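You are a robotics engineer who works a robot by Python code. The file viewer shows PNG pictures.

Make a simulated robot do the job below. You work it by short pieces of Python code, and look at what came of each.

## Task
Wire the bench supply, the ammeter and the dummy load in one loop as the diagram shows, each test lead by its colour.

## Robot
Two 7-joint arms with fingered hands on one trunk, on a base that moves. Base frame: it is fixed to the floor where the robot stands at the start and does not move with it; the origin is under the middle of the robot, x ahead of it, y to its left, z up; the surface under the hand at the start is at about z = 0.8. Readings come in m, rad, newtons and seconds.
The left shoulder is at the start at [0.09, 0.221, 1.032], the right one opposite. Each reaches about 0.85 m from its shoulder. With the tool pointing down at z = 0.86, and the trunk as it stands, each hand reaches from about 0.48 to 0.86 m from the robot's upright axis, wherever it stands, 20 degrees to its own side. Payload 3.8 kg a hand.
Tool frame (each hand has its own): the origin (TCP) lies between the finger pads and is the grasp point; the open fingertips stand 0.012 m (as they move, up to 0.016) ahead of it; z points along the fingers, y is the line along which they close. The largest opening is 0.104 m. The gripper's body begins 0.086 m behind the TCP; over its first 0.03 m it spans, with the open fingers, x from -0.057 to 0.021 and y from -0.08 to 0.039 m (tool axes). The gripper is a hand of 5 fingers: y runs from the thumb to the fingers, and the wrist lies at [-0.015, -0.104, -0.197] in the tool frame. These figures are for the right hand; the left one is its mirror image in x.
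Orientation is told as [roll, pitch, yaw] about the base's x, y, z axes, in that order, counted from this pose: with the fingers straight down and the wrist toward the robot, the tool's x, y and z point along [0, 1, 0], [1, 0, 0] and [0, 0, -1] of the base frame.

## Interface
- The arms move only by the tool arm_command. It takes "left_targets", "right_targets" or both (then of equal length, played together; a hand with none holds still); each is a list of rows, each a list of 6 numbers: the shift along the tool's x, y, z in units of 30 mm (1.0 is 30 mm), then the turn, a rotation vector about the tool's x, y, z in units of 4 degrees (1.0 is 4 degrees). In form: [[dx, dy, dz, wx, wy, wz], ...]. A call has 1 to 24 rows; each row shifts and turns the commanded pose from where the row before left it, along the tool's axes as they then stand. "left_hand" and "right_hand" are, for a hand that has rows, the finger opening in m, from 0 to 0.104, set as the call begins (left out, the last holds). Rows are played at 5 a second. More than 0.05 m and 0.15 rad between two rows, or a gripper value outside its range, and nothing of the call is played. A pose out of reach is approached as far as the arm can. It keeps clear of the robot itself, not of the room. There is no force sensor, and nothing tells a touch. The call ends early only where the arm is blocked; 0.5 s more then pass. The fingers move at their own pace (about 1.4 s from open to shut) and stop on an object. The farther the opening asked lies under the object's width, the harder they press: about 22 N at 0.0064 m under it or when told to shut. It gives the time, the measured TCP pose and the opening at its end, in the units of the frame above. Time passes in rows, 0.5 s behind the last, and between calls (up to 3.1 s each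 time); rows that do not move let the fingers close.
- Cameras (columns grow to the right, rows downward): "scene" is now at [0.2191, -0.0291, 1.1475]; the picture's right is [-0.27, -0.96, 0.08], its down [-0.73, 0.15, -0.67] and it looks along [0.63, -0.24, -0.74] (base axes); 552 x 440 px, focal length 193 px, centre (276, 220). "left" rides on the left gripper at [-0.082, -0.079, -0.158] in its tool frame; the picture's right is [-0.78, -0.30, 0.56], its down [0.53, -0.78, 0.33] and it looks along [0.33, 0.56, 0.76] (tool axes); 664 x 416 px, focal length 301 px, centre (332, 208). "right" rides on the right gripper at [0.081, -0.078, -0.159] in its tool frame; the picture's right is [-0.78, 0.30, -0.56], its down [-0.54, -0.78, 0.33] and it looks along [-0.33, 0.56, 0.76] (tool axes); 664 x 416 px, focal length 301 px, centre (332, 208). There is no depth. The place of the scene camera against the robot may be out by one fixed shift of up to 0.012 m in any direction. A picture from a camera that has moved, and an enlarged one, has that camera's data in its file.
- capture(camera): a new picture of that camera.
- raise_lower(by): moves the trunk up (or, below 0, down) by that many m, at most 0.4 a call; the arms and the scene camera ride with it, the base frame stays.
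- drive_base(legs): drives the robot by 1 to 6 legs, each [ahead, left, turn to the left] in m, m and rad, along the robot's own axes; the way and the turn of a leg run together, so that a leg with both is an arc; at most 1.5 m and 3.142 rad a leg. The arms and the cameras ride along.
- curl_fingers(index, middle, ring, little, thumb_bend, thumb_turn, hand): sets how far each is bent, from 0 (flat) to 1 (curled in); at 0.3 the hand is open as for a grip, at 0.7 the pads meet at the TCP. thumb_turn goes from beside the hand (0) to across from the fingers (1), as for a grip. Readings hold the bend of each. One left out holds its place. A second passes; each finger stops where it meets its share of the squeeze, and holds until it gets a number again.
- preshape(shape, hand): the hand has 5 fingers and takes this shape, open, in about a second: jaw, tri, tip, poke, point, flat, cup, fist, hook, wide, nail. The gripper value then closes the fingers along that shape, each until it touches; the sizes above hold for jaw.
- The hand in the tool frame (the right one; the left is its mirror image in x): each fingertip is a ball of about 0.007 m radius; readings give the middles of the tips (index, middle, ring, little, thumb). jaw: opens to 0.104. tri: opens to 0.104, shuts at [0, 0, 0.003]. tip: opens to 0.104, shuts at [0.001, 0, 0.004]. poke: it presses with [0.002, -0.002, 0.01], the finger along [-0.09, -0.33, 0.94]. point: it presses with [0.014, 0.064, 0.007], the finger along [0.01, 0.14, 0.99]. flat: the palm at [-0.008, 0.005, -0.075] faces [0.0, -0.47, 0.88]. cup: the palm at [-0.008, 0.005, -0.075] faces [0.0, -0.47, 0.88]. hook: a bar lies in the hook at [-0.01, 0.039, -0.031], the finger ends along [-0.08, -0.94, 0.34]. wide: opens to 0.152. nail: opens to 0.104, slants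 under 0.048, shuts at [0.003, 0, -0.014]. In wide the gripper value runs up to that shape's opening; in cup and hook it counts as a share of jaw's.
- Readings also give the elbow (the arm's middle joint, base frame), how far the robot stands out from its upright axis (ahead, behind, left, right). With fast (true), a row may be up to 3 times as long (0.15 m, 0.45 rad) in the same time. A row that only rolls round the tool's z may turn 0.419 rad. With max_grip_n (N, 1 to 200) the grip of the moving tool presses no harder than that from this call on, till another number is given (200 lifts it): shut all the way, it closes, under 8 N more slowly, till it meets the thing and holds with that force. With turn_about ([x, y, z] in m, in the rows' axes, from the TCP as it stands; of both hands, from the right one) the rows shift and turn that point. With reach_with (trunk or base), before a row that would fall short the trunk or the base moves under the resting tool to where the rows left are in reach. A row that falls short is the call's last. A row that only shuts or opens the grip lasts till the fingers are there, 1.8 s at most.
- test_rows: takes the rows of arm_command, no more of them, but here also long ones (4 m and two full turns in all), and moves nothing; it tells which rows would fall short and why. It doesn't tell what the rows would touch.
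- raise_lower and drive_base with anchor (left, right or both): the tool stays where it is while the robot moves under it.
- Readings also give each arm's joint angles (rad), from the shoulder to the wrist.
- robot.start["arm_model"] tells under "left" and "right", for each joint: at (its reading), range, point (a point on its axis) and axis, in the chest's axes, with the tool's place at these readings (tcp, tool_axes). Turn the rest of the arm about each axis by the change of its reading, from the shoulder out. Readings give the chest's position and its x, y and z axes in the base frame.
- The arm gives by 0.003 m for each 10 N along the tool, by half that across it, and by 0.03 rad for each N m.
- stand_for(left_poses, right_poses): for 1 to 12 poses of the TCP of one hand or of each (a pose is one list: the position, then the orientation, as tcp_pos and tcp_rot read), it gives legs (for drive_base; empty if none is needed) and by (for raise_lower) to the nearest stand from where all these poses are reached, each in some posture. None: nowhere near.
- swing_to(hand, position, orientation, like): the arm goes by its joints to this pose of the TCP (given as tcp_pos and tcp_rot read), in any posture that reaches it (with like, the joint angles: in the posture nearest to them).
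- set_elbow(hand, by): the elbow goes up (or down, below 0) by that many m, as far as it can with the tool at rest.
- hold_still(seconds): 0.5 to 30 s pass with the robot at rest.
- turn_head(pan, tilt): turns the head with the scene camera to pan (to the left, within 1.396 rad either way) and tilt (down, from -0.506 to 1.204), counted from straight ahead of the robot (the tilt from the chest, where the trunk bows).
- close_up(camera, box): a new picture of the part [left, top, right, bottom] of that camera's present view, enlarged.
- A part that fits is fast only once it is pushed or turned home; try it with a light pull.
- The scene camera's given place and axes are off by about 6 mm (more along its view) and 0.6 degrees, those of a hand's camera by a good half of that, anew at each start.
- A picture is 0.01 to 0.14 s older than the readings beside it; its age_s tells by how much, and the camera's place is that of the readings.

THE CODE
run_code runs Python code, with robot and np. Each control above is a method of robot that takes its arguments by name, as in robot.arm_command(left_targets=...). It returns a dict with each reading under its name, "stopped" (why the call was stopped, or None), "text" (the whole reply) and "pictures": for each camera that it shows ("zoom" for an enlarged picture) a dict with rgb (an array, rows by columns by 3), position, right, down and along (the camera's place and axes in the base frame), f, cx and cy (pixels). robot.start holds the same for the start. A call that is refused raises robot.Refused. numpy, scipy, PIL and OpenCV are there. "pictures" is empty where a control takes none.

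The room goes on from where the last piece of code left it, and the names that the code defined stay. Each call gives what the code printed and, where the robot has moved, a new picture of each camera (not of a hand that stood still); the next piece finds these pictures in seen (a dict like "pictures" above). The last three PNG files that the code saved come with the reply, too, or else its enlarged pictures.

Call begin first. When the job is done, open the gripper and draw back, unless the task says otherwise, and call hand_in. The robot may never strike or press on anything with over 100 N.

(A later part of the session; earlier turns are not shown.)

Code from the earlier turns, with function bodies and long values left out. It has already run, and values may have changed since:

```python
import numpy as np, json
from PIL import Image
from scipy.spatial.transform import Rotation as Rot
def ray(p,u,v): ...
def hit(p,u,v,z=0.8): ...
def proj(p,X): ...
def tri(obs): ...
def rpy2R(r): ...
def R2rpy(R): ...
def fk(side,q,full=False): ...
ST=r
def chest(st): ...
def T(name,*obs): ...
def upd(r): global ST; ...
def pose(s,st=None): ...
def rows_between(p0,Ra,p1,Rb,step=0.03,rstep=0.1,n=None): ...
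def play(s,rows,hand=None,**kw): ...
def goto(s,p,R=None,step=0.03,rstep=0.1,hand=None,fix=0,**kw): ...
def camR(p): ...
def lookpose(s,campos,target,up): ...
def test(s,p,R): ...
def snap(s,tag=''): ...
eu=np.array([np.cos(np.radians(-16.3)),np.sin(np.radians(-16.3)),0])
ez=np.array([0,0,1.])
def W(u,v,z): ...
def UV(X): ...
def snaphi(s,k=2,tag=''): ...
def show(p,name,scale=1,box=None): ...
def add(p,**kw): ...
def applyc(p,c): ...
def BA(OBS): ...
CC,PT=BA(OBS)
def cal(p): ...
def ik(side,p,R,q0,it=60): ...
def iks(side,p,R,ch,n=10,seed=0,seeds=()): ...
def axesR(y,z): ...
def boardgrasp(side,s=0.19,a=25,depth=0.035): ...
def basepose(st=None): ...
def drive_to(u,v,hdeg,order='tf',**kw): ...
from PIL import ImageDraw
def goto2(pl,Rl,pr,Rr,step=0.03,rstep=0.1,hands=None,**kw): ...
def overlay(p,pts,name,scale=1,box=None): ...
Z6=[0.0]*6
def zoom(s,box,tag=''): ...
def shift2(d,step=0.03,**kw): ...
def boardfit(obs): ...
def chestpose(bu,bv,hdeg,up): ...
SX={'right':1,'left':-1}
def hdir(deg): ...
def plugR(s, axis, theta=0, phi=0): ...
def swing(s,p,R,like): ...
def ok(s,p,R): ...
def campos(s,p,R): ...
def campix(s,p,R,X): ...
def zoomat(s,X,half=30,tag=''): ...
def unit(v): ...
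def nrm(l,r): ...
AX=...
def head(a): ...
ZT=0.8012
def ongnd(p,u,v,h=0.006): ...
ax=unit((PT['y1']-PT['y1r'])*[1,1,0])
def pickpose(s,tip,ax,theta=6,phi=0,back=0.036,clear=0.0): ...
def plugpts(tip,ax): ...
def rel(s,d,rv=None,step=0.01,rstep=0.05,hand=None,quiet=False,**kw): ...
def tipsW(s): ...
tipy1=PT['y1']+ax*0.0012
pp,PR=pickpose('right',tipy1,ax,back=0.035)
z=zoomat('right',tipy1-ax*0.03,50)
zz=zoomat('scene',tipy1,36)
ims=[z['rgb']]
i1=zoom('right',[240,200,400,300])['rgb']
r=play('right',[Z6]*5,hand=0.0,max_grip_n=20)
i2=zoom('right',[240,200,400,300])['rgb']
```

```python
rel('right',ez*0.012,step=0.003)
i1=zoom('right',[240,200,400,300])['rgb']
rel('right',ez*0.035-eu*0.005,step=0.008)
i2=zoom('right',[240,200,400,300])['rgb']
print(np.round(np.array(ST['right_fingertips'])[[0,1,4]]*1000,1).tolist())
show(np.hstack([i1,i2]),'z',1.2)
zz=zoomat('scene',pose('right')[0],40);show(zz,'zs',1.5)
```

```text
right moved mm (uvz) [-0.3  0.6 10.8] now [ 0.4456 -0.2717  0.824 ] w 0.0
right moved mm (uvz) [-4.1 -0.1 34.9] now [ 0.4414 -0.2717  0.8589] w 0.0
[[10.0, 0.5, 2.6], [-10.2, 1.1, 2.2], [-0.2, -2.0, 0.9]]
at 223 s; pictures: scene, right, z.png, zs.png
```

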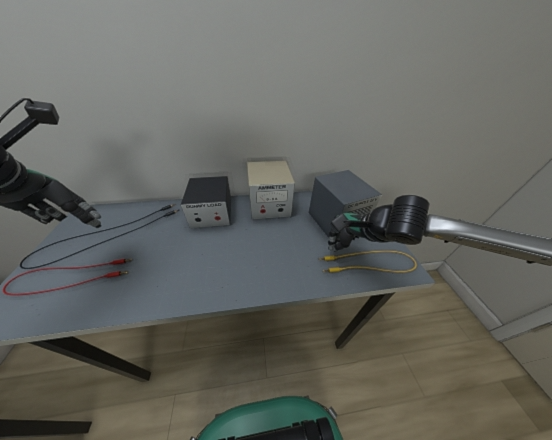

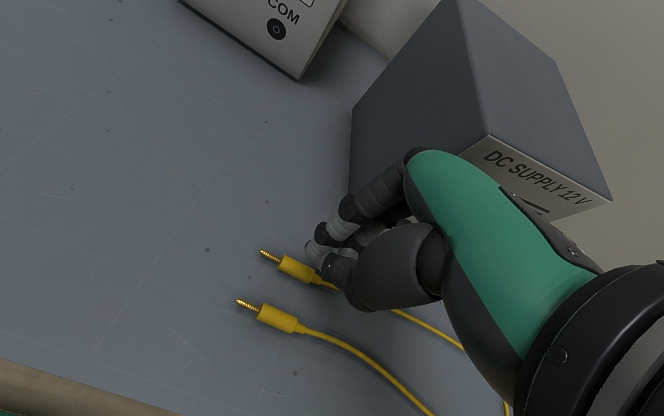

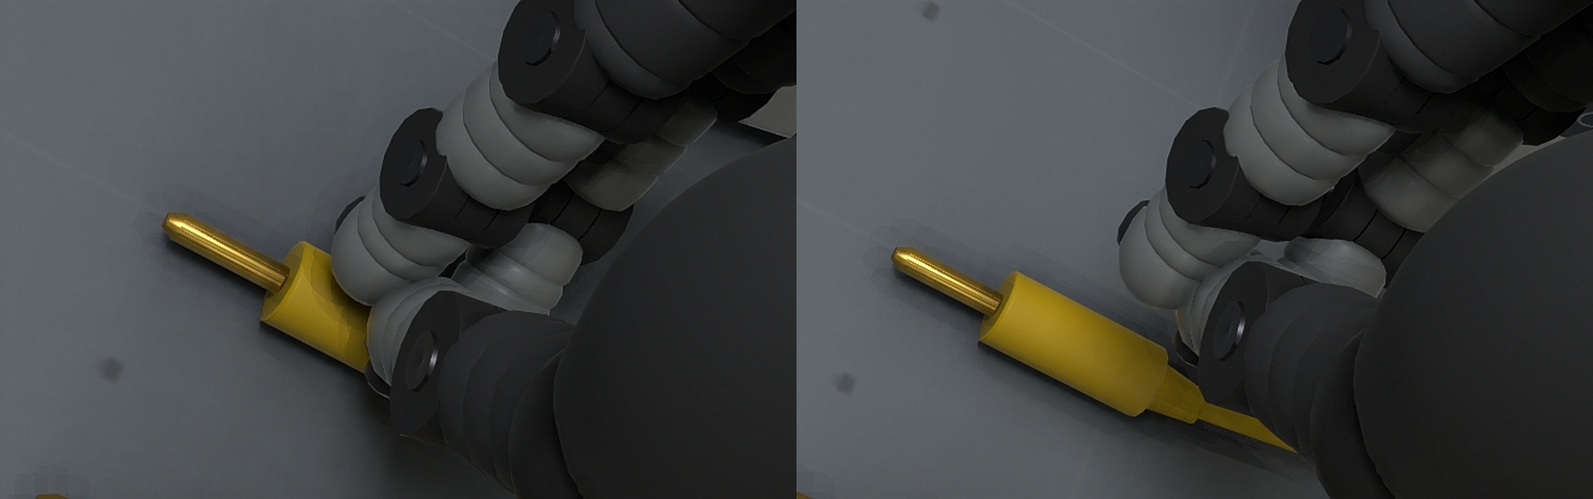

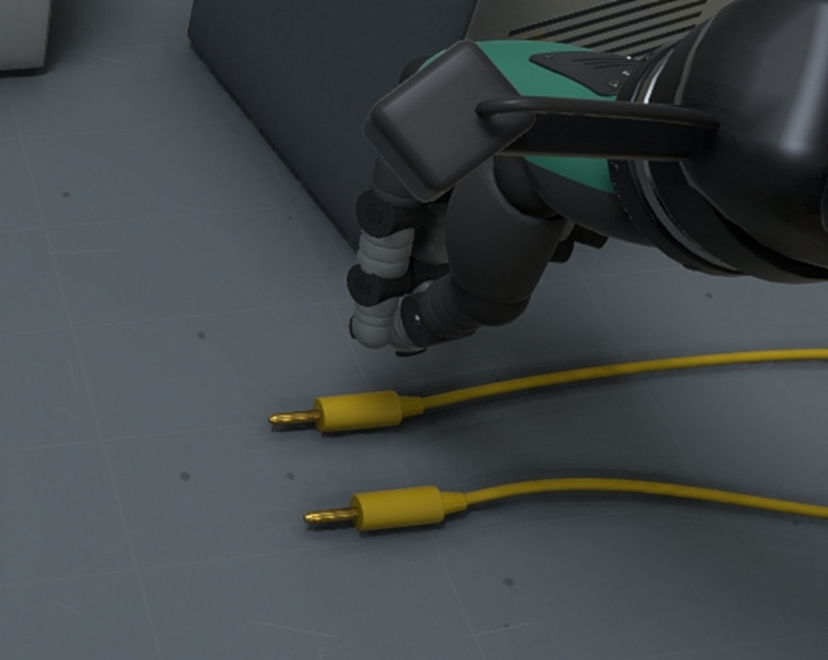

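```python
upd(robot.preshape(shape='nail',hand='right'))
r=play('right',[Z6]*6,hand=0.023)
print(r['right_width'],np.round(np.array(ST['right_fingertips'])[[0,1,4]]*1000,1).tolist())
def plugmodel(tip,ax):
    a=unit(ax);b=unit(np.cross(a,ez+0.01*eu));c=np.cross(a,b);t=np.linspace(0,2*np.pi,25)
    return [tip-a*d+r*(np.outer(np.cos(t),b)+np.outer(np.sin(t),c)) for d,r in ((0,0.0011),(0.0022,0.0021),(0.018,0.0021),(0.018,0.006),(0.046,0.006),(0.055,0.0028))]
def ovplug(p,plugs,name=None,scale=1.5,pts={},grid=False):
    q=cal(p); im=Image.fromarray(p['rgb']); im=im.resize((int(im.width*scale),int(im.height*scale)),Image.LANCZOS); d=ImageDraw.Draw(im)
    for tip,ax in plugs:
        for c in plugmodel(tip,ax): d.line([tuple(proj(q,X)*scale) for X in c],fill=(0,255,255))
    for k,X in pts.items():
        u,v=proj(q,X)*scale; d.line([u-5,v,u+5,v],fill=(0,255,0));d.line([u,v-5,u,v+5],fill=(0,255,0));d.text((u+4,v+3),k,fill=(255,0,255))
    if name: im.save(name+'.png')
    return np.array(im)
z=zoomat('right',tipy1-ax*0.03,40);ovplug(z,[(tipy1,ax)],'z')
```

```text
0.0231 [[2.4, 19.0, -13.0], [-9.0, -4.0, -47.3], [2.2, -19.5, -14.7]]
at 227 s; pictures: scene, right, z.png
```

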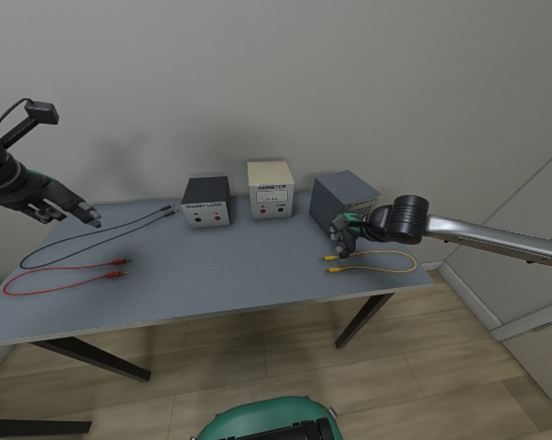

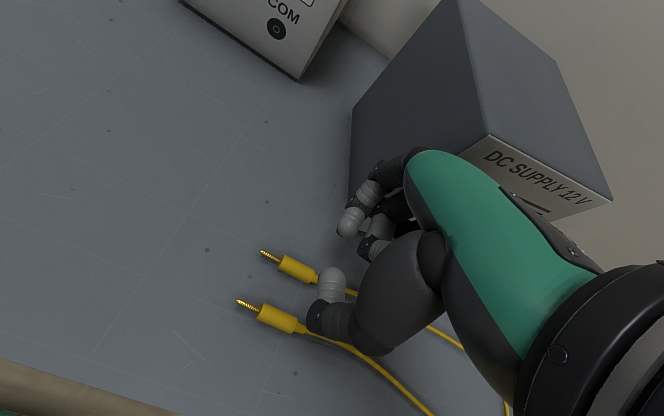

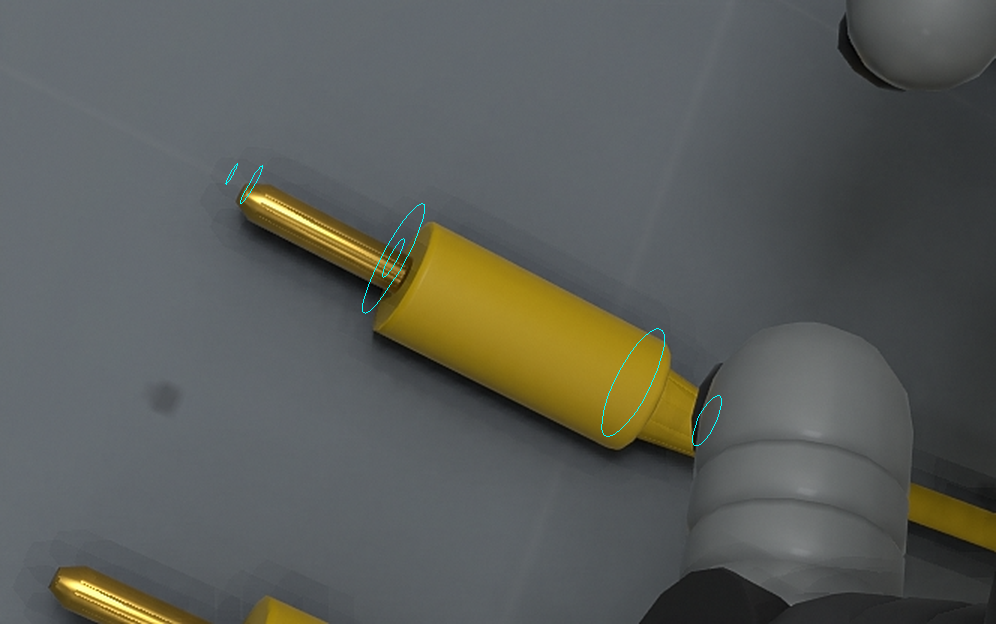

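```python
def fitlying(p,tip,front,rear,scale=1.5,h=0.006):
    P=[hit(cal(p),u/scale,v/scale,ZT+h) for u,v in (tip,front,rear)]
    a=unit(P[0]+P[1]*0.2-1.2*P[2]); t=(P[0]+P[1]+a*0.018+P[2]+a*0.046)/3
    print('lens',np.linalg.norm(P[0]-P[1]),np.linalg.norm(P[1]-P[2]),'tip',UV(t),'head',head(a)); return t,a
tipy1,ax=fitlying(z,(241,194),(402,277),(643,396))
def nailpose(s,tip,ax,theta=3,phi=0,back=0.037):
    R=plugR(s,ax,theta,phi); c=tip-ax*back; mid=R@np.array([SX[s]*0.0027,0,-0.014])
    return np.array([c[0],c[1],ZT+0.007])-mid,R
pp,PR=nailpose('right',tipy1,ax);print(UV(pp))
def probe(s,pp,n,st=0.001):
    for i in range(n):
        rel(s,-ez*st,quiet=True)
        print(i,np.round(UV(pose(s)[0]-pp)*1000,1),np.round((tipsW(s)[:,2]-ZT)*1000,1),np.round(np.array(ST[s+'_fingertips'])[[0,4]]*1000,1).tolist())
goto('right',pp+ez*0.02,PR,step=0.008)
goto('right',pp+ez*0.005,PR,step=0.005,fix=1)
probe('right',pp,6)
z=zoom('right',[260,190,420,290]);show(z,'z',1.5)
zz=zoomat('scene',tipy1,36);show(zz,'zs',1.5)
```

```text
lens 0.01791270358458262 0.027990234880829763 tip [ 0.4448 -0.2385  0.8072] head 87.93049258751124
[ 0.4434 -0.2775  0.7941]
right at [ 0.3487 -0.3907  0.8149] rpy [  3.4  -0.4 -18. ] err mm [1.  0.  0.8] deg 0.64 w 0.0231
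right at [ 0.348  -0.3913  0.8007] rpy [  3.    0.2 -18.2] err mm [ 0.3 -0.6  1.6] deg 0.27 w 0.0228
0 [ 0.4 -0.4  6.6] [12.6 46.3 14.3] [[2.4, 19.0, -13.0], [2.2, -19.5, -14.7]]
1 [ 0.7 -0.8  6.5] [12.5 46.2 14.2] [[2.4, 19.0, -13.0], [2.2, -19.5, -14.7]]
2 [1.1 0.4 6.3] [12.3 46.  14.3] [[2.4, 19.0, -13.0], [2.2, -19.9, -15.0]]
3 [1.2 0.3 6.2] [12.1 45.9 14.3] [[2.4, 19.0, -13.0], [2.2, -19.9, -15.0]]
4 [1.6 0.4 6.2] [12.1 45.9 13. ] [[2.4, 19.0, -13.0], [2.4, -19.1, -13.7]]
5 [1.2 0.5 6.1] [12.  45.8 14.4] [[2.4, 19.0, -13.0], [1.9, -19.0, -15.2]]
at 233 s; pictures: scene, right, z.png, zs.png
```

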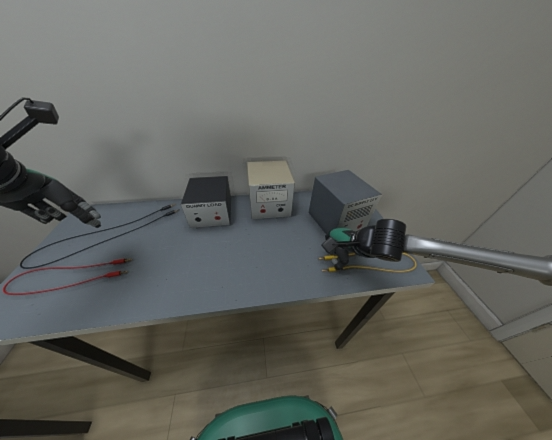

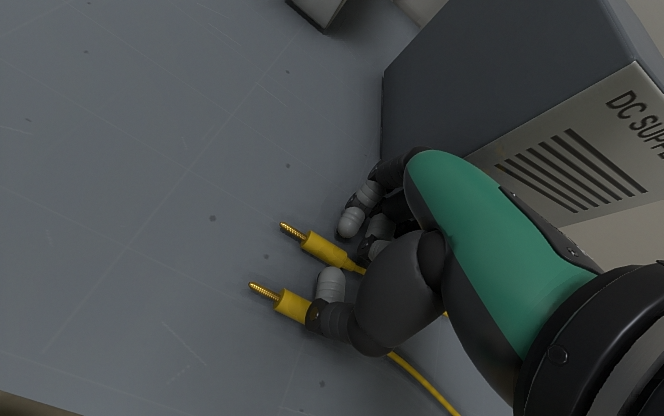

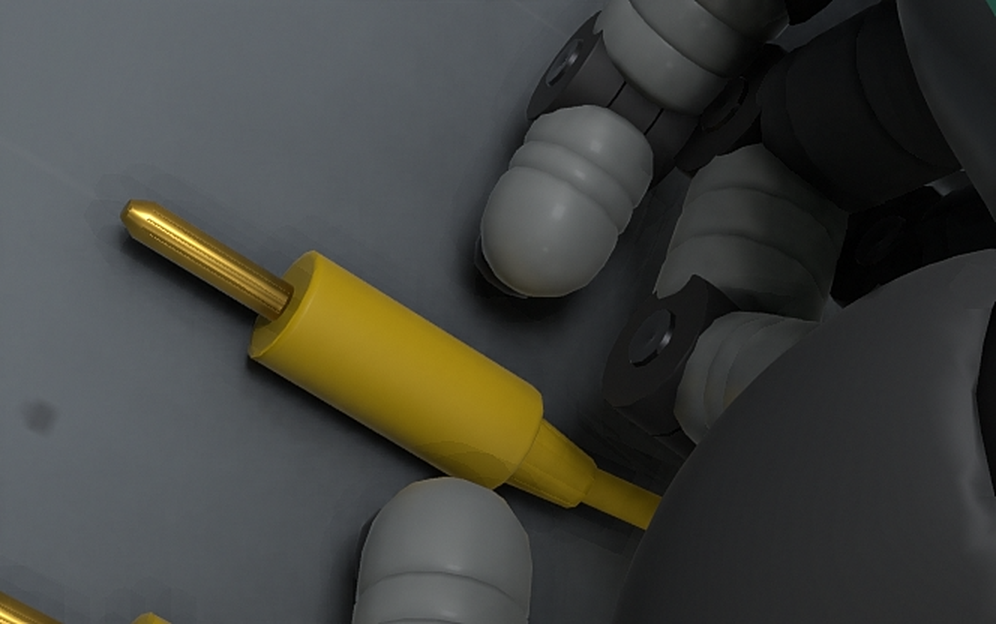

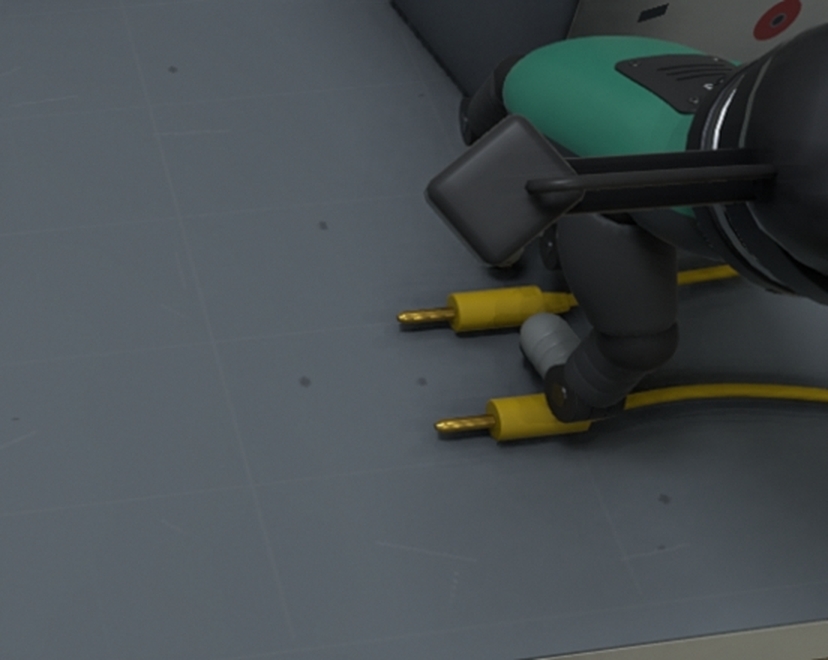

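```python
rel('right',ez*0.008)
print(np.round(np.array(ST['right_fingertips'])*1000,1).tolist())
for cp in (W(0.44,0.05,0.93),W(0.42,0.08,0.95)):
  for up in (ez,ez+eu,ez-eu,ez+2*eu):
    p,R=lookpose('left',cp,W(0.44,-0.27,0.83),up)
    print(UV(p),np.round(np.degrees(R2rpy(R))),test('left',p,R)[:120], [(np.round(q,1).tolist(),round(float(m),2),np.round(e,2).tolist()) for q,m,e in iks('left',p,R,chest(ST),4,seeds=[ST['left_joint angles']])[:2]], UV(p+R@np.array([0.015,-0.104,-0.197])))
```

```text
right moved mm (uvz) [-2.  -1.5  1. ] now [ 0.4426 -0.2785  0.8012] w 0.0231
[[2.4, 19.0, -13.0], [-9.0, -4.0, -47.3], [-24.6, -6.6, -55.2], [-35.5, -8.0, -62.3], [3.9, -19.9, -14.1]]
[ 0.4376 -0.1235  0.8399] [-48. -35. -85.] left hand would fall short: row 10, 11, 12, 13, 14, 15, 16 (row 10: joint 7 at its end (1 is at the shoulder); short by  [([1.3, 0.4, -1.6, 1.1, -0.1, 1.0, 1.8], 0.83, [0.3, 0.27, 1.01]), ([0.7, 0.1, -0.5, 1.1, 1.9, -1.4, -0.9], 0.54, [0.23, 0.21, 0.9])] [0.5281 0.077  0.8781]
[ 0.4136 -0.1272  0.8517] [-86.  -8. -56.] left hand would fall short: row 12, 13 (row 12: joint 7 at its end (1 is at the shoulder); short by 0.017 m and 0.07 rad [([1.3, 0.5, -1.8, 1.4, 0.3, 0.8, 2.2], 0.76, [0.28, 0.31, 1.01]), ([0.4, 0.1, -0.4, 1.4, 1.8, -1.2, -0.2], 0.54, [0.15, 0.21, 0.86])] [0.4592 0.0907 0.8343]
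[ 0.4631 -0.1261  0.8483] [   6.  -33. -132.] left hand would fall short: row 11, 12, 13, 14, 15, 16, 17, 18, 19, 20 (row 11: joint 7 at its end (1 is at the shoulder [([1.4, 0.4, -1.6, 1.2, -0.5, 1.0, 1.4], 0.82, [0.31, 0.27, 1.05]), ([1.9, 0.2, -2.4, 1.2, -2.7, -1.0, -2.2], 0.17, [0.34, 0.23, 1.15])] [0.5425 0.0527 0.9559]
[ 0.4081 -0.13    0.8606] [-97.   6. -50.] every row is in reach
left fingertips at the last pose, as now bent (base frame): [[0.369, -0.258, 0.867], [0.367, -0.25 [([1.3, 0.6, -1.9, 1.5, 0.5, 0.7, 2.3], 0.68, [0.28, 0.32, 1.01]), ([0.3, 0.2, -0.4, 1.5, 1.8, -1.1, 0.2], 0.56, [0.12, 0.22, 0.85])] [0.426  0.0909 0.8335]
[ 0.4273 -0.0909  0.8553] [-48. -34. -82.] left hand would fall short: row 11, 12, 13, 14, 15, 16 (row 11: joint 7 at its end (1 is at the shoulder); short by 0.02 [([1.3, 0.6, -1.7, 1.4, -0.1, 0.9, 1.9], 0.9, [0.29, 0.32, 1.03]), ([0.6, 0.2, -0.5, 1.4, 1.8, -1.4, -0.8], 0.64, [0.2, 0.24, 0.89])] [0.5063 0.1133 0.8988]
[ 0.4037 -0.0962  0.8668] [-85.  -7. -53.] left hand would fall short: row 12, 13 (row 12: joint 7 at its end (1 is at the shoulder); short by 0.004 m and 0.017 ra [([1.3, 0.7, -1.8, 1.6, 0.3, 0.7, 2.1], 0.75, [0.27, 0.35, 1.02]), ([0.3, 0.2, -0.4, 1.6, 1.8, -1.2, -0.1], 0.61, [0.13, 0.24, 0.85])] [0.4373 0.1243 0.8555]
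[ 0.4533 -0.0924  0.8639] [   6.  -32. -129.] left hand would fall short: row 11, 12, 13, 14, 15, 16, 17, 18, 19 (row 11: joint 7 at its end (1 is at the shoulder); s [([1.4, 0.6, -1.6, 1.4, -0.5, 0.9, 1.5], 0.95, [0.3, 0.32, 1.06]), ([2.0, 0.4, -2.4, 1.4, -2.7, -0.9, -2.3], 0.15, [0.33, 0.26, 1.18])] [0.5219 0.0873 0.9773]
[ 0.3984 -0.0994  0.8754] [-95.   6. -47.] every row is in reach
left fingertips at the last pose, as now bent (base frame): [[0.369, -0.226, 0.882], [0.367, -0.22 [([1.3, 0.8, -1.9, 1.7, 0.5, 0.6, 2.2], 0.7, [0.26, 0.36, 1.03]), ([0.2, 0.2, -0.3, 1.7, 1.7, -1.1, 0.3], 0.62, [0.1, 0.24, 0.85])] [0.4048 0.1228 0.8545]
at 234 s; pictures: scene
```

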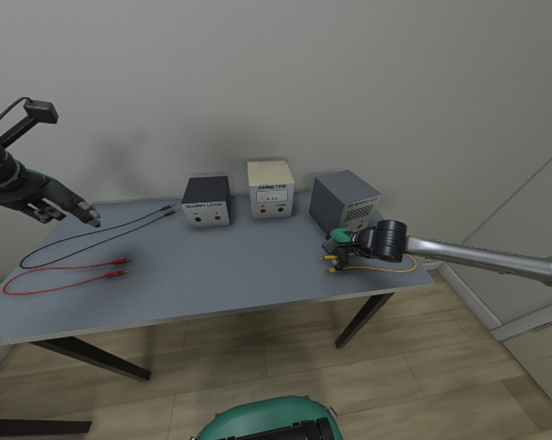

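```python
rel('right',ez*0.05,step=0.012)
upd(robot.preshape(shape='tri',hand='right'))
play('right',[Z6]*6,hand=0.022)
z=zoomat('right',tipy1-ax*0.03-eu*0.02,60);ovplug(z,[(tipy1,ax)],'z0')
pp_,PR_=pickpose('right',tipy1,ax,theta=3,back=0.034,clear=0.0015)
goto('right',pp_+ez*0.02,PR_,step=0.01)
goto('right',pp_,PR_,step=0.005)
for k in range(3):
    rel('right',-eu*0.004,hand=0.022+0.008*(k+1),step=0.002)
rel('right',eu*0.006+ez*0.004,hand=0.036,step=0.003)
rel('right',ez*0.045,step=0.01)
upd(robot.preshape(shape='nail',hand='right'))
r=play('right',[Z6]*6,hand=0.022)
z=zoomat('right',tipy1-ax*0.03-eu*0.02,60);ovplug(z,[(tipy1,ax)],'z')
```

```text
right moved mm (uvz) [-0.3 -1.2 47.1] now [ 0.4424 -0.2797  0.8483] w 0.0237
right at [ 0.3495 -0.3845  0.8338] rpy [  2.9  -0.1 -18.5] err mm [ 0.3  1.7 -0.4] deg 0.19 w 0.0213
right at [ 0.3498 -0.3871  0.8157] rpy [  2.9   0.2 -18.5] err mm [ 0.6 -0.9  1.5] deg 0.28 w 0.0213
right moved mm (uvz) [-3.8  1.1 -0.2] now [ 0.4406 -0.2723  0.8155] w 0.0286
right moved mm (uvz) [-3.4 -0.4 -0.1] now [ 0.4372 -0.2727  0.8154] w 0.0356
right moved mm (uvz) [-5.5  1.5  1. ] now [ 0.4317 -0.2711  0.8164] w 0.0452
right moved mm (uvz) [ 7.  -2.3  3.2] now [ 0.4387 -0.2735  0.8196] w 0.0352
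right moved mm (uvz) [-0.7  0.9 44.2] now [ 0.438  -0.2725  0.8638] w 0.0354
at 251 s; pictures: scene, right, z0.png, z.png
```

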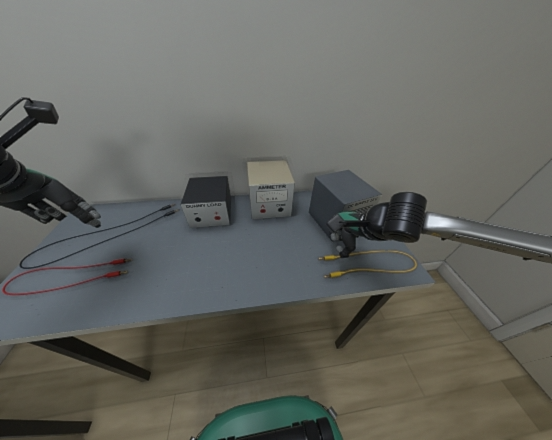

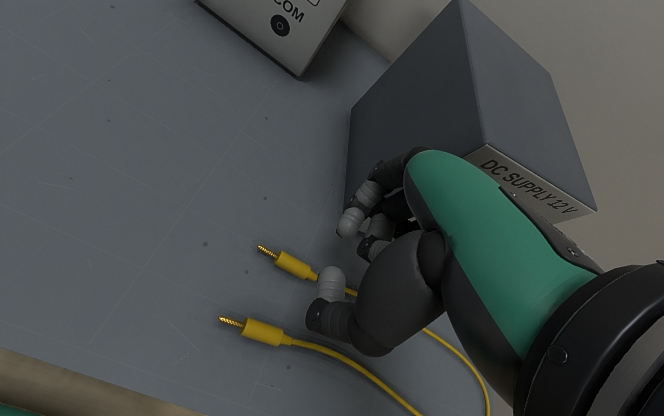

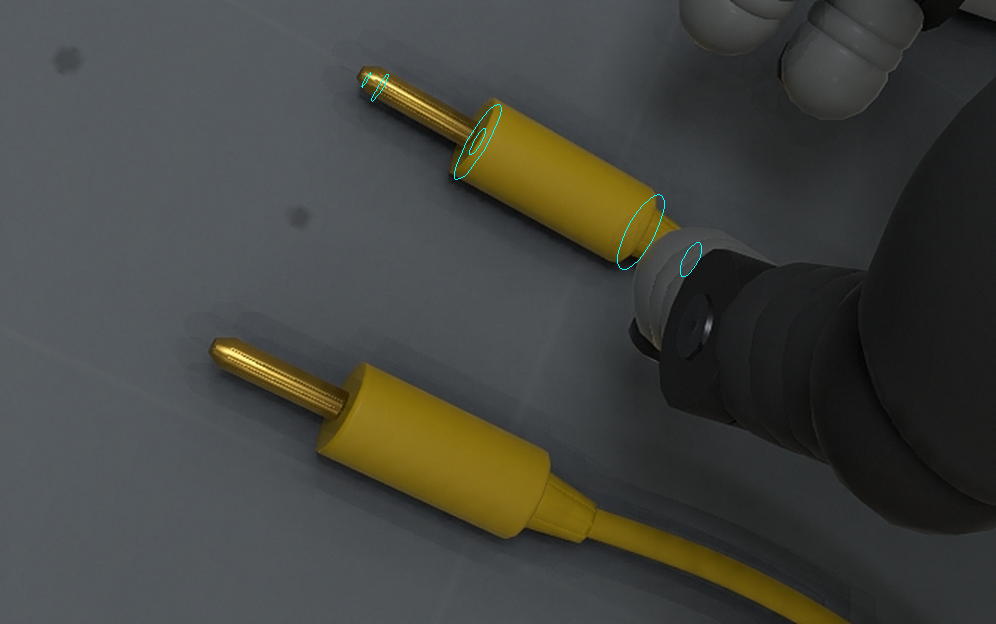

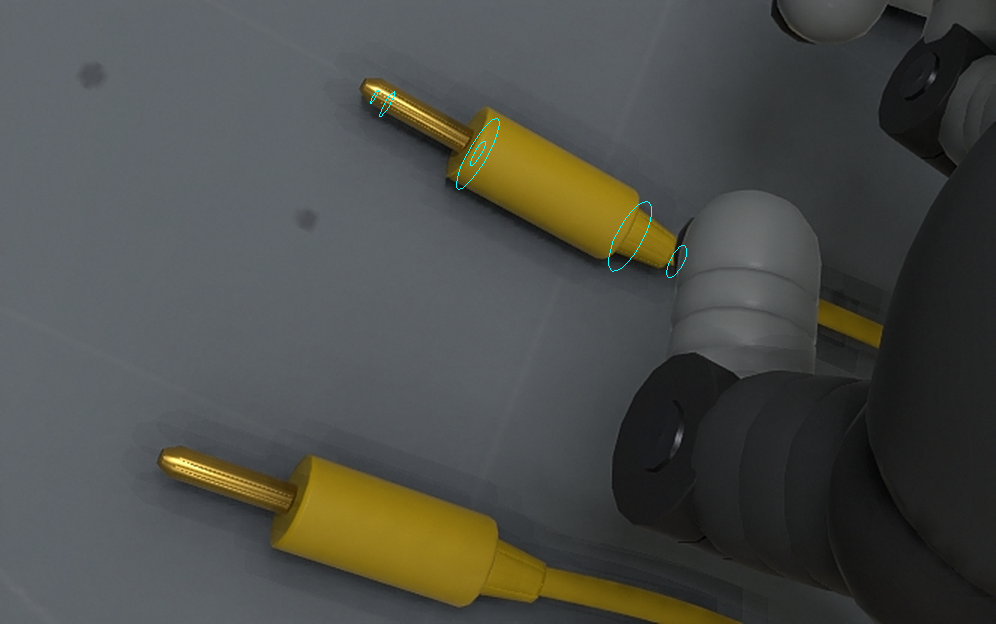

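```python
t_,a_=fitlying(z,(364,86),(467,143),(617,225))
tipy2,ax2=fitlying(z,(161,458),(292,501),(480,562))
tipy1=(tipy1+t_)/2
pp,PR=nailpose('right',tipy1,ax);print(UV(pp))
goto('right',pp+ez*0.025,PR,step=0.01)
goto('right',pp+ez*0.009,PR,step=0.005,fix=1)
def probe(s,pp,n,st=0.001):
    for i in range(n):
        rel(s,-ez*st,quiet=True)
        print(i,np.round(UV(pose(s)[0]-pp)*1000,1),np.round((tipsW(s)[:,2]-ZT)*1000,1),np.round(np.array(ST[s+'_fingertips'])[[0,1,4]]*1000,1).tolist())
probe('right',pp,7)
z=zoom('right',[260,190,420,290]);show(z,'z',1.5)
```

```text
lens 0.017900268213175814 0.02750524054503016 tip [ 0.4456 -0.2362  0.8072] head 87.73461419817528
lens 0.01810040897168193 0.028014194111849588 tip [ 0.3888 -0.233   0.8072] head 93.34986822455286
[ 0.4438 -0.2763  0.7941]
right at [ 0.3479 -0.3894  0.8169] rpy [  3.4  -0.1 -18.5] err mm [-0.5  0.4 -2.2] deg 0.46 w 0.0219
right at [ 0.3479 -0.3901  0.803 ] rpy [  2.8  -0.1 -18.6] err mm [-0.5 -0.3 -0.1] deg 0.28 w 0.0219
0 [-0.2 -0.5  8.7] [15.8 47.8 16.5] [[2.5, 17.8, -14.0], [-9.5, -4.2, -46.7], [1.6, -18.7, -14.9]]
1 [ 1.  -0.6  7. ] [14.1 46.1 14.8] [[2.5, 17.8, -14.0], [-9.5, -4.2, -46.7], [1.6, -18.7, -14.9]]
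2 [-0.5 -0.6  5.5] [12.5 44.6 13.3] [[2.5, 17.8, -14.0], [-9.5, -4.2, -46.7], [1.6, -18.7, -14.9]]
3 [ 0.3 -0.6  6.3] [13.3 45.4 14.1] [[2.5, 17.8, -14.0], [-9.5, -4.2, -46.7], [1.6, -18.7, -14.9]]
4 [ 0.6 -0.5  4.5] [11.6 43.6 12.3] [[2.5, 17.8, -14.0], [-9.5, -4.2, -46.7], [1.6, -18.7, -14.9]]
5 [ 0.1 -0.   2.5] [ 9.5 41.6 10.3] [[2.5, 17.8, -14.0], [-9.5, -4.2, -46.7], [1.6, -18.7, -14.9]]
6 [ 0.2 -0.3  3.9] [11.  42.9 11.7] [[2.5, 17.8, -14.0], [-9.5, -4.2, -46.7], [1.6, -18.7, -14.9]]
at 257 s; pictures: scene, right, z.png
```

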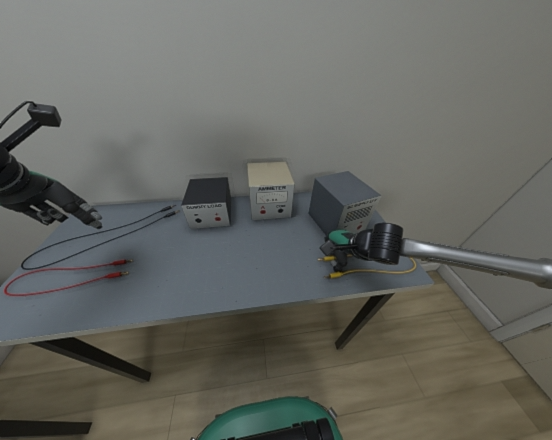

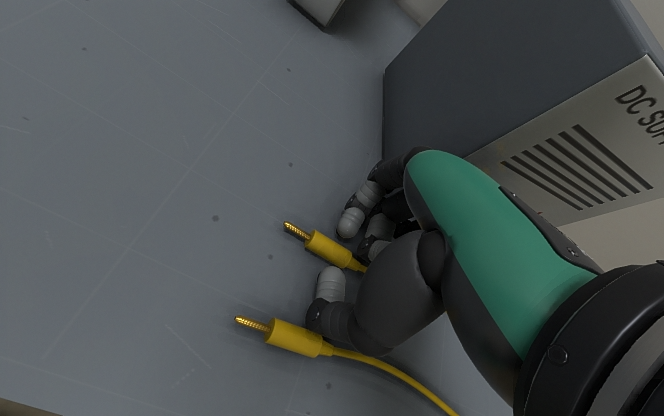

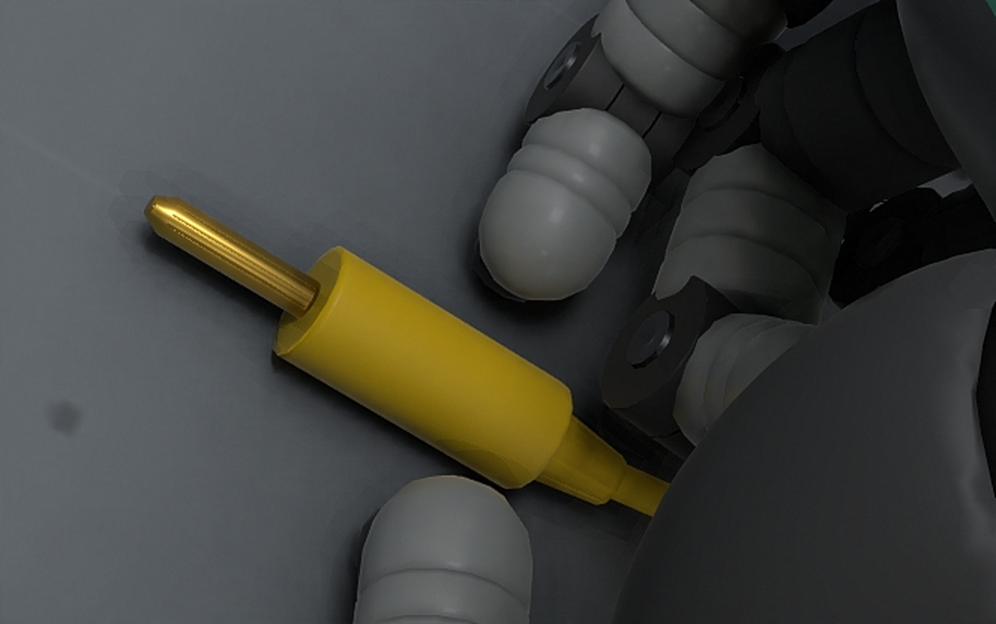

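```python
probe('right',pp,4)
z=zoom('right',[260,190,420,290]);show(z,'z',1.5)
```

```text
0 [ 1.2 -1.4  1.5] [ 8.5 40.6  9.4] [[2.5, 17.8, -14.0], [-9.5, -4.2, -46.7], [1.6, -18.7, -14.9]]
1 [-0.4 -0.1 -0.4] [ 6.6 38.7  7.4] [[2.5, 17.8, -14.0], [-9.5, -4.2, -46.7], [1.6, -18.7, -14.9]]
2 [-0.5 -0.1 -0.4] [ 6.6 38.7  7.4] [[2.5, 17.8, -14.0], [-9.5, -4.2, -46.7], [1.6, -18.7, -14.9]]
3 [ 1.  -1.  -1.6] [ 5.5 37.4  6.2] [[2.5, 17.8, -14.0], [-9.5, -4.2, -46.7], [1.6, -18.7, -14.9]]
at 260 s; pictures: scene, right, z.png
```

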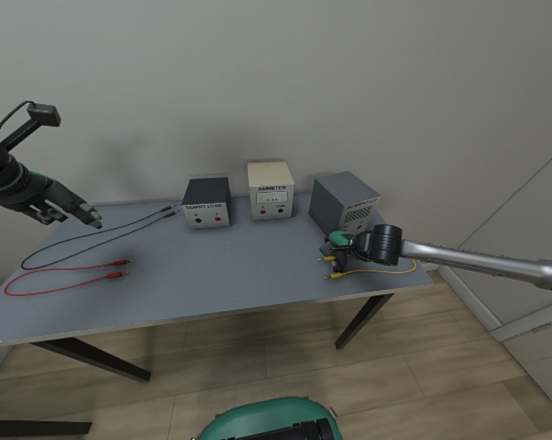

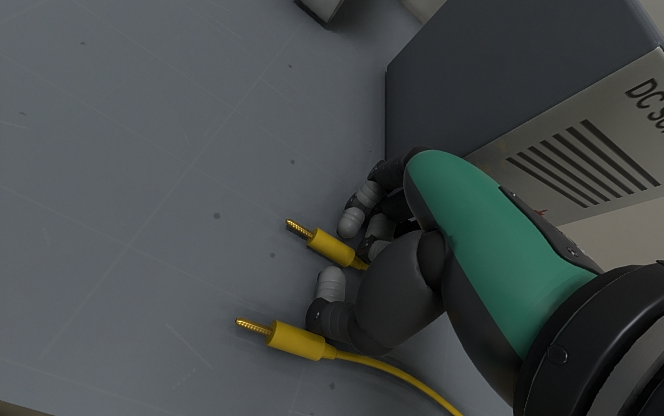

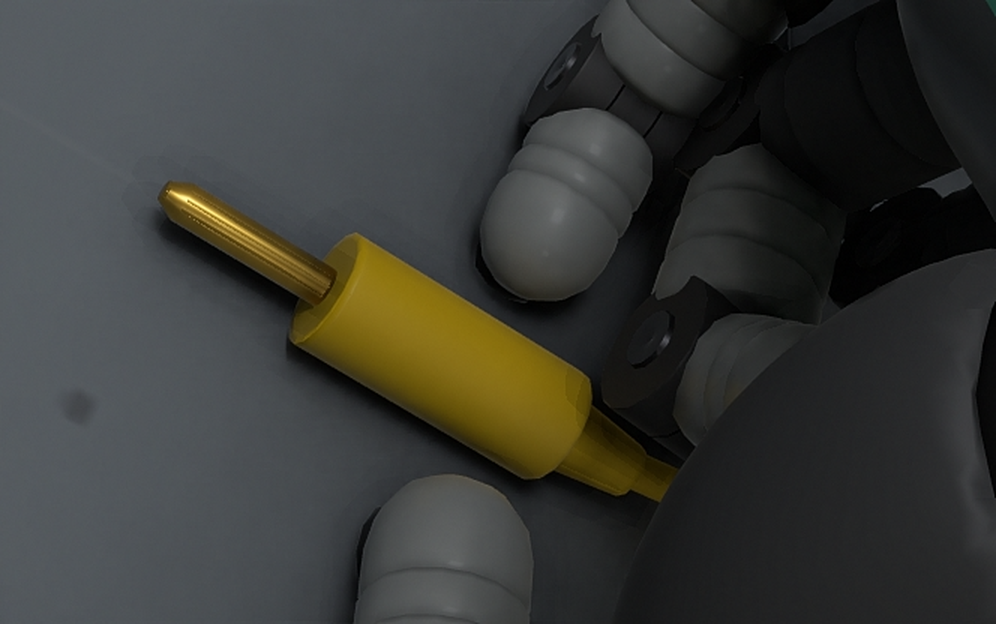

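```python
probe('right',pp,1)
r=play('right',[Z6],hand=0.0,max_grip_n=5)
r=play('right',[Z6]*3)
def ft(s): return np.round(np.array(ST[s+'_fingertips'])[[0,1,4]]*1000,1).tolist()
print(r['right_width'],ft('right'),UV(pose('right')[0]-pp))
i1=zoom('right',[260,190,420,290])['rgb']
rel('right',ez*0.04,step=0.008)
print(ft('right'))
i2=zoom('right',[260,190,420,290])['rgb']
show(np.hstack([i1,i2]),'z',1.2)
zz=zoomat('scene',pose('right')[0],40);show(zz,'zs',1.5)
```

```text
0 [ 1.1 -1.  -1.7] [ 5.3 37.3  6.1] [[2.5, 17.8, -14.0], [-9.5, -4.2, -46.7], [1.6, -18.7, -14.9]]
0.0081 [[3.8, 9.7, -14.1], [-9.0, -3.9, -54.1], [2.9, -13.4, -16.0]] [ 0.0012 -0.0004 -0.0002]
right moved mm (uvz) [-1.4  1.4 37.4] now [ 0.4435 -0.2754  0.8313] w 0.0066
[[3.1, 9.0, -14.2], [-8.8, -3.2, -57.1], [2.1, -12.9, -15.2]]
at 264 s; pictures: scene, right, z.png, zs.png
```

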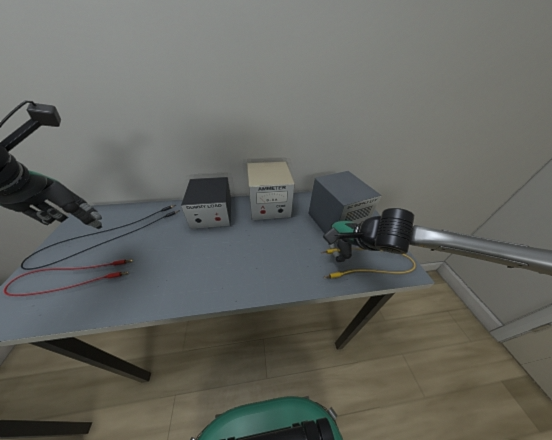

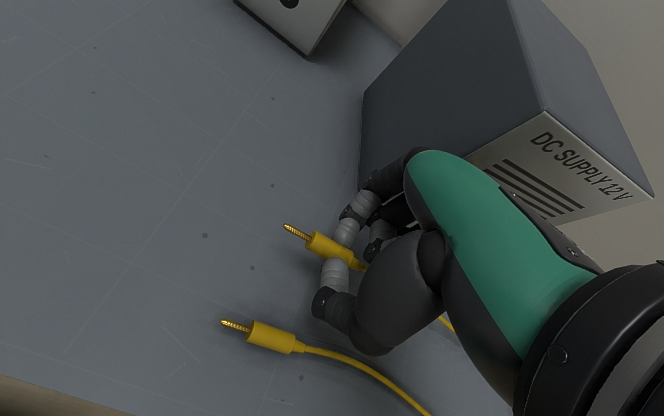

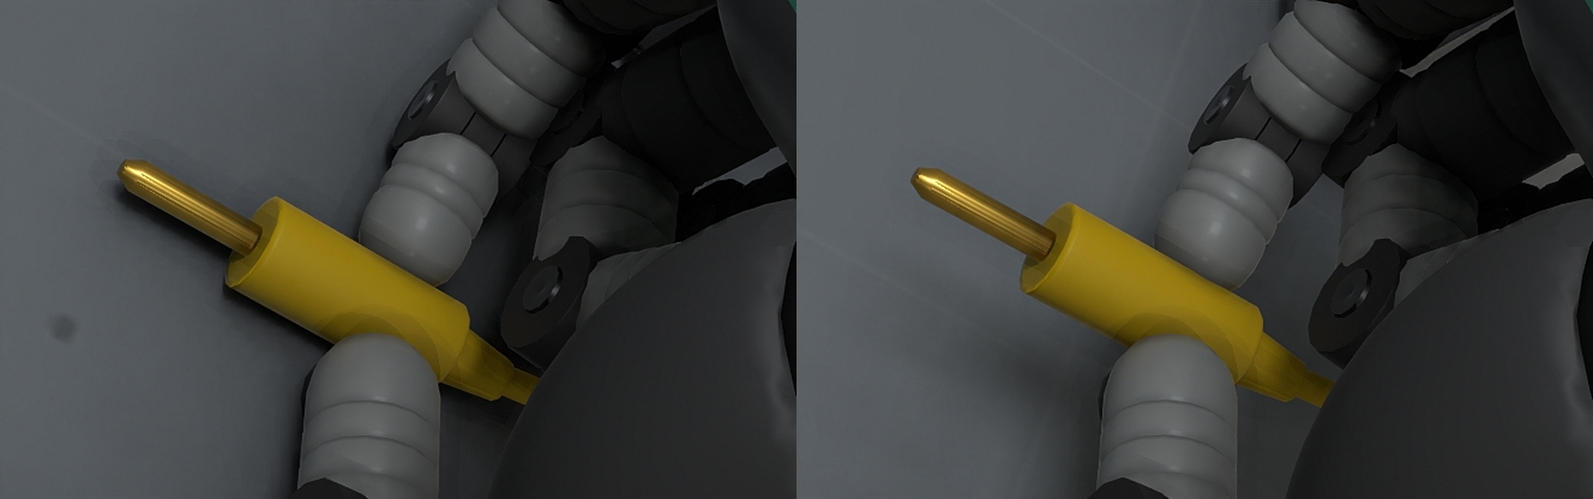

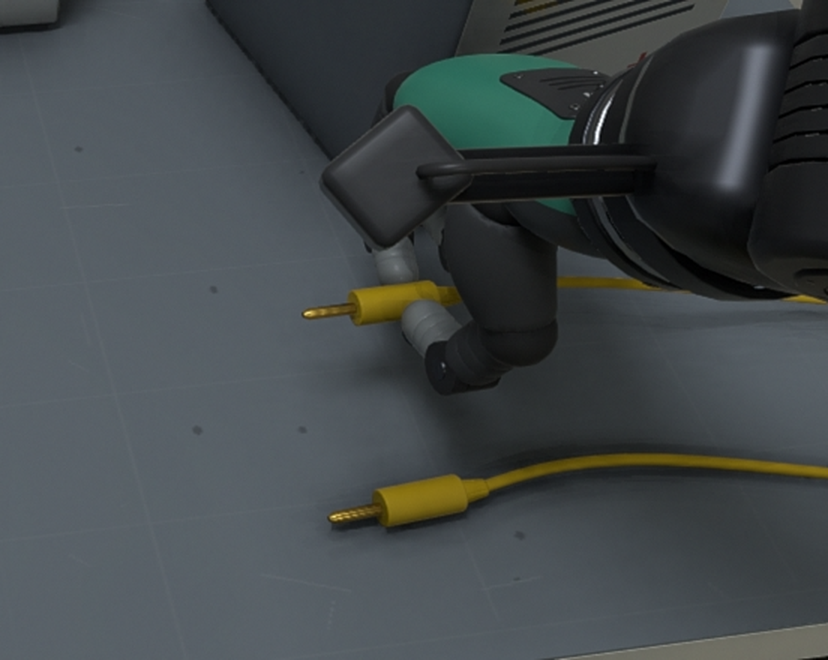

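```python
HS=np.array([[0.003,0.012,-0.012,0.009],[0.003,-0.014,-0.014,0.009],[0.006,0.035,-0.022,0.011],[0.010,0.042,-0.04,0.011],[0.013,0.03,-0.072,0.012],[-0.015,0.03,-0.07,0.012],[-0.045,0.028,-0.075,0.013],
 [-0.012,0.015,-0.04,0.016],[-0.035,0.012,-0.045,0.018],[-0.003,-0.005,-0.09,0.025],[-0.033,-0.005,-0.09,0.025],[0.002,-0.04,-0.025,0.012],[0,-0.045,-0.06,0.017],[-0.002,-0.045,-0.095,0.024],
 [-0.015,-0.045,-0.12,0.038],[-0.015,-0.071,-0.153,0.04],[-0.015,-0.104,-0.197,0.048],[0.087,-0.087,-0.171,0.032],[0.04,-0.085,-0.165,0.02],[0.06,-0.11,-0.21,0.02]])
HN=['idx','thb','idxDIP','idxPIP','idxMCP','midMCP','litMCP','midcurl','ringcurl','palm1','palm2','thbIP','thbMP','thenar','w1','w2','w3','cam','brk','cbl']
def spheres(s,p,R,elbow=None):
    H=HS.copy();H[:,0]*=SX[s]; C=p+H[:,:3]@R.T; r=H[:,3]; n=list(HN)
    if elbow is not None:
        w=C[16]; ex=[w+(elbow-w)*t for t in (0.2,0.4,0.6,0.8)]+[elbow]; C=np.vstack([C,ex]); r=np.concatenate([r,[0.035,0.035,0.035,0.04,0.075]]); n+=['fa']*4+['elbow']
    return C,r,n
def mkbox(fl,fr,axis,depth,top):
    c=(fl+fr)/2; w=np.linalg.norm((fl-fr)[:2]); cc=c+axis*depth/2; cc[2]=(top+ZT)/2
    return cc,np.array([axis,np.cross(ez,axis),ez]).T,np.array([depth/2,w/2+0.001,(top-ZT)/2])
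BOX={'load':mkbox(PT['lTFL'],PT['lTFR'],AX['L'],0.15,0.905),'amm':mkbox(PT['aTFL'],PT['aTFR'],AX['A'],0.15,0.945),'sup':mkbox(PT['sTFL'],PT['sTFR'],AX['S'],0.15,0.954),
     'table':(W(0.571,0.01,ZT-0.02),np.array([AX['L'],np.cross(ez,AX['L']),ez]).T,np.array([0.226,0.55,0.02])),
     'wall':(W(0.90,0.01,1.0),np.array([AX['L'],np.cross(ez,AX['L']),ez]).T,np.array([0.1,3,1.5]))}
def clear(s,p,R,elbow=None,skip=(),top=1):
    C,r,n=spheres(s,p,R,elbow); out=[]
    for k,(c,Rb,h) in BOX.items():
        if k in skip: continue
        q=np.abs((C-c)@Rb)-h; d=np.linalg.norm(np.maximum(q,0),axis=1)+np.minimum(q.max(1),0)-r
        for i in np.argsort(d)[:top]: out.append((round(float(d[i]),4),k,n[i]))
    return sorted(out)
def handgap(pl,Rl,pr,Rr,el=None,er=None):
    A,ra,na=spheres('left',pl,Rl,el);B,rb,nb=spheres('right',pr,Rr,er)
    d=np.linalg.norm(A[:,None]-B[None],axis=2)-ra[:,None]-rb[None]; i,j=np.unravel_index(d.argmin(),d.shape); return round(float(d[i,j]),3),na[i],nb[j]
def pathclear(s,p,R,skip=()):
    p0,Ra=pose(s); rv=Rot.from_matrix(Ra.T@R).as_rotvec(); o='left' if s=='right' else 'right'; worst=(9,); gap=(9,)
    for t in np.linspace(0.1,1,10):
        pt=p0+(p-p0)*t;Rt=Ra@Rot.from_rotvec(rv*t).as_matrix(); worst=min(worst,clear(s,pt,Rt,None,skip)[0])
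        gap=min(gap,handgap(*((pt,Rt)+pose(o) if s=='left' else pose(o)+(pt,Rt)),el=np.array(ST['left_elbow']) if s=='right' else None,er=np.array(ST['right_elbow']) if s=='left' else None))
    return worst,gap
# rough plug in tool frame
PL={'right':(np.array([0.003,-0.002,-0.0145])+0.036*np.array([np.cos(0.05),0,np.sin(0.05)]),np.array([np.cos(0.05),0,np.sin(0.05)]))}
def plugW(s): p,R=pose(s); return p+R@PL[s][0],R@PL[s][1]
def holdpose(s,tip,axis,phi):
    t,a=PL[s]; R=plugR(s,axis,0,phi); cur=R@a; v=np.cross(cur,axis)
    R=Rot.from_rotvec(v/max(np.linalg.norm(v),1e-9)*np.arctan2(np.linalg.norm(v),cur@axis)).as_matrix()@R
    return tip-R@t,R
ims=[i2]
for tip,hd,phi in ((W(0.45,-0.17,0.85),70,8),(W(0.52,-0.155,0.85),25,18),(PT['COM']-AX['A']*0.05,-1.7,25)):
    p,R=holdpose('right',tip,hdir(hd),phi); print(pathclear('right',p,R),test('right',p,R)[:100])
    goto('right',p,R,step=0.012,rstep=0.07); ims.append(zoom('right',[260,190,420,290])['rgb']); print(ft('right'))
p,R=holdpose('right',PT['COM']+AX['A']*0.018,AX['A'],25); print(clear('right',p,R,np.array(ST['right_elbow']),top=3)[:6])
show(np.vstack([np.hstack(ims[:2]),np.hstack(ims[2:])]),'z')
```

```text
((0.0202, 'sup', 'midMCP'), (0.312, 'cam', 'cam')) every row is in reach
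right fingertips at the last pose, as now bent (base frame): [[0.372, -0.326, 
right at [ 0.3602 -0.3207  0.8356] rpy [  3.1   8.3 -36.3] err mm [-1.3 -0.4  0.4] deg 0.39 w 0.0067
[[3.1, 9.0, -14.2], [-8.8, -3.2, -57.1], [2.1, -12.9, -15.2]]
((0.0331, 'table', 'idx'), (0.289, 'cam', 'cam')) every row is in reach
right fingertips at the last pose, as now bent (base frame): [[0.423, -0.312, 
right at [ 0.4201 -0.2988  0.8352] rpy [  2.8  17.8 -81. ] err mm [ 2.7 -0.9 -0.3] deg 0.41 w 0.0067
[[3.1, 9.0, -14.2], [-8.8, -3.2, -57.1], [2.1, -12.9, -15.2]]
((0.0201, 'table', 'idxDIP'), (0.297, 'cam', 'cbl')) every row is in reach
right fingertips at the last pose, as now bent (base frame): [[0.48, -0.32, 0.
right at [ 0.4784 -0.3056  0.8273] rpy [   3.2   24.9 -108.1] err mm [-3.8 -1.   0.4] deg 0.34 w 0.0067
[[3.9, 9.0, -13.4], [-8.8, -3.2, -57.1], [2.0, -12.5, -15.3]]
[(0.0033, 'amm', 'palm1'), (0.0036, 'amm', 'thenar'), (0.0047, 'amm', 'w1'), (0.0201, 'table', 'idxDIP'), (0.0226, 'table', 'idx'), (0.0336, 'table', 'idxPIP')]
at 271 s; pictures: scene, right, z.png
```

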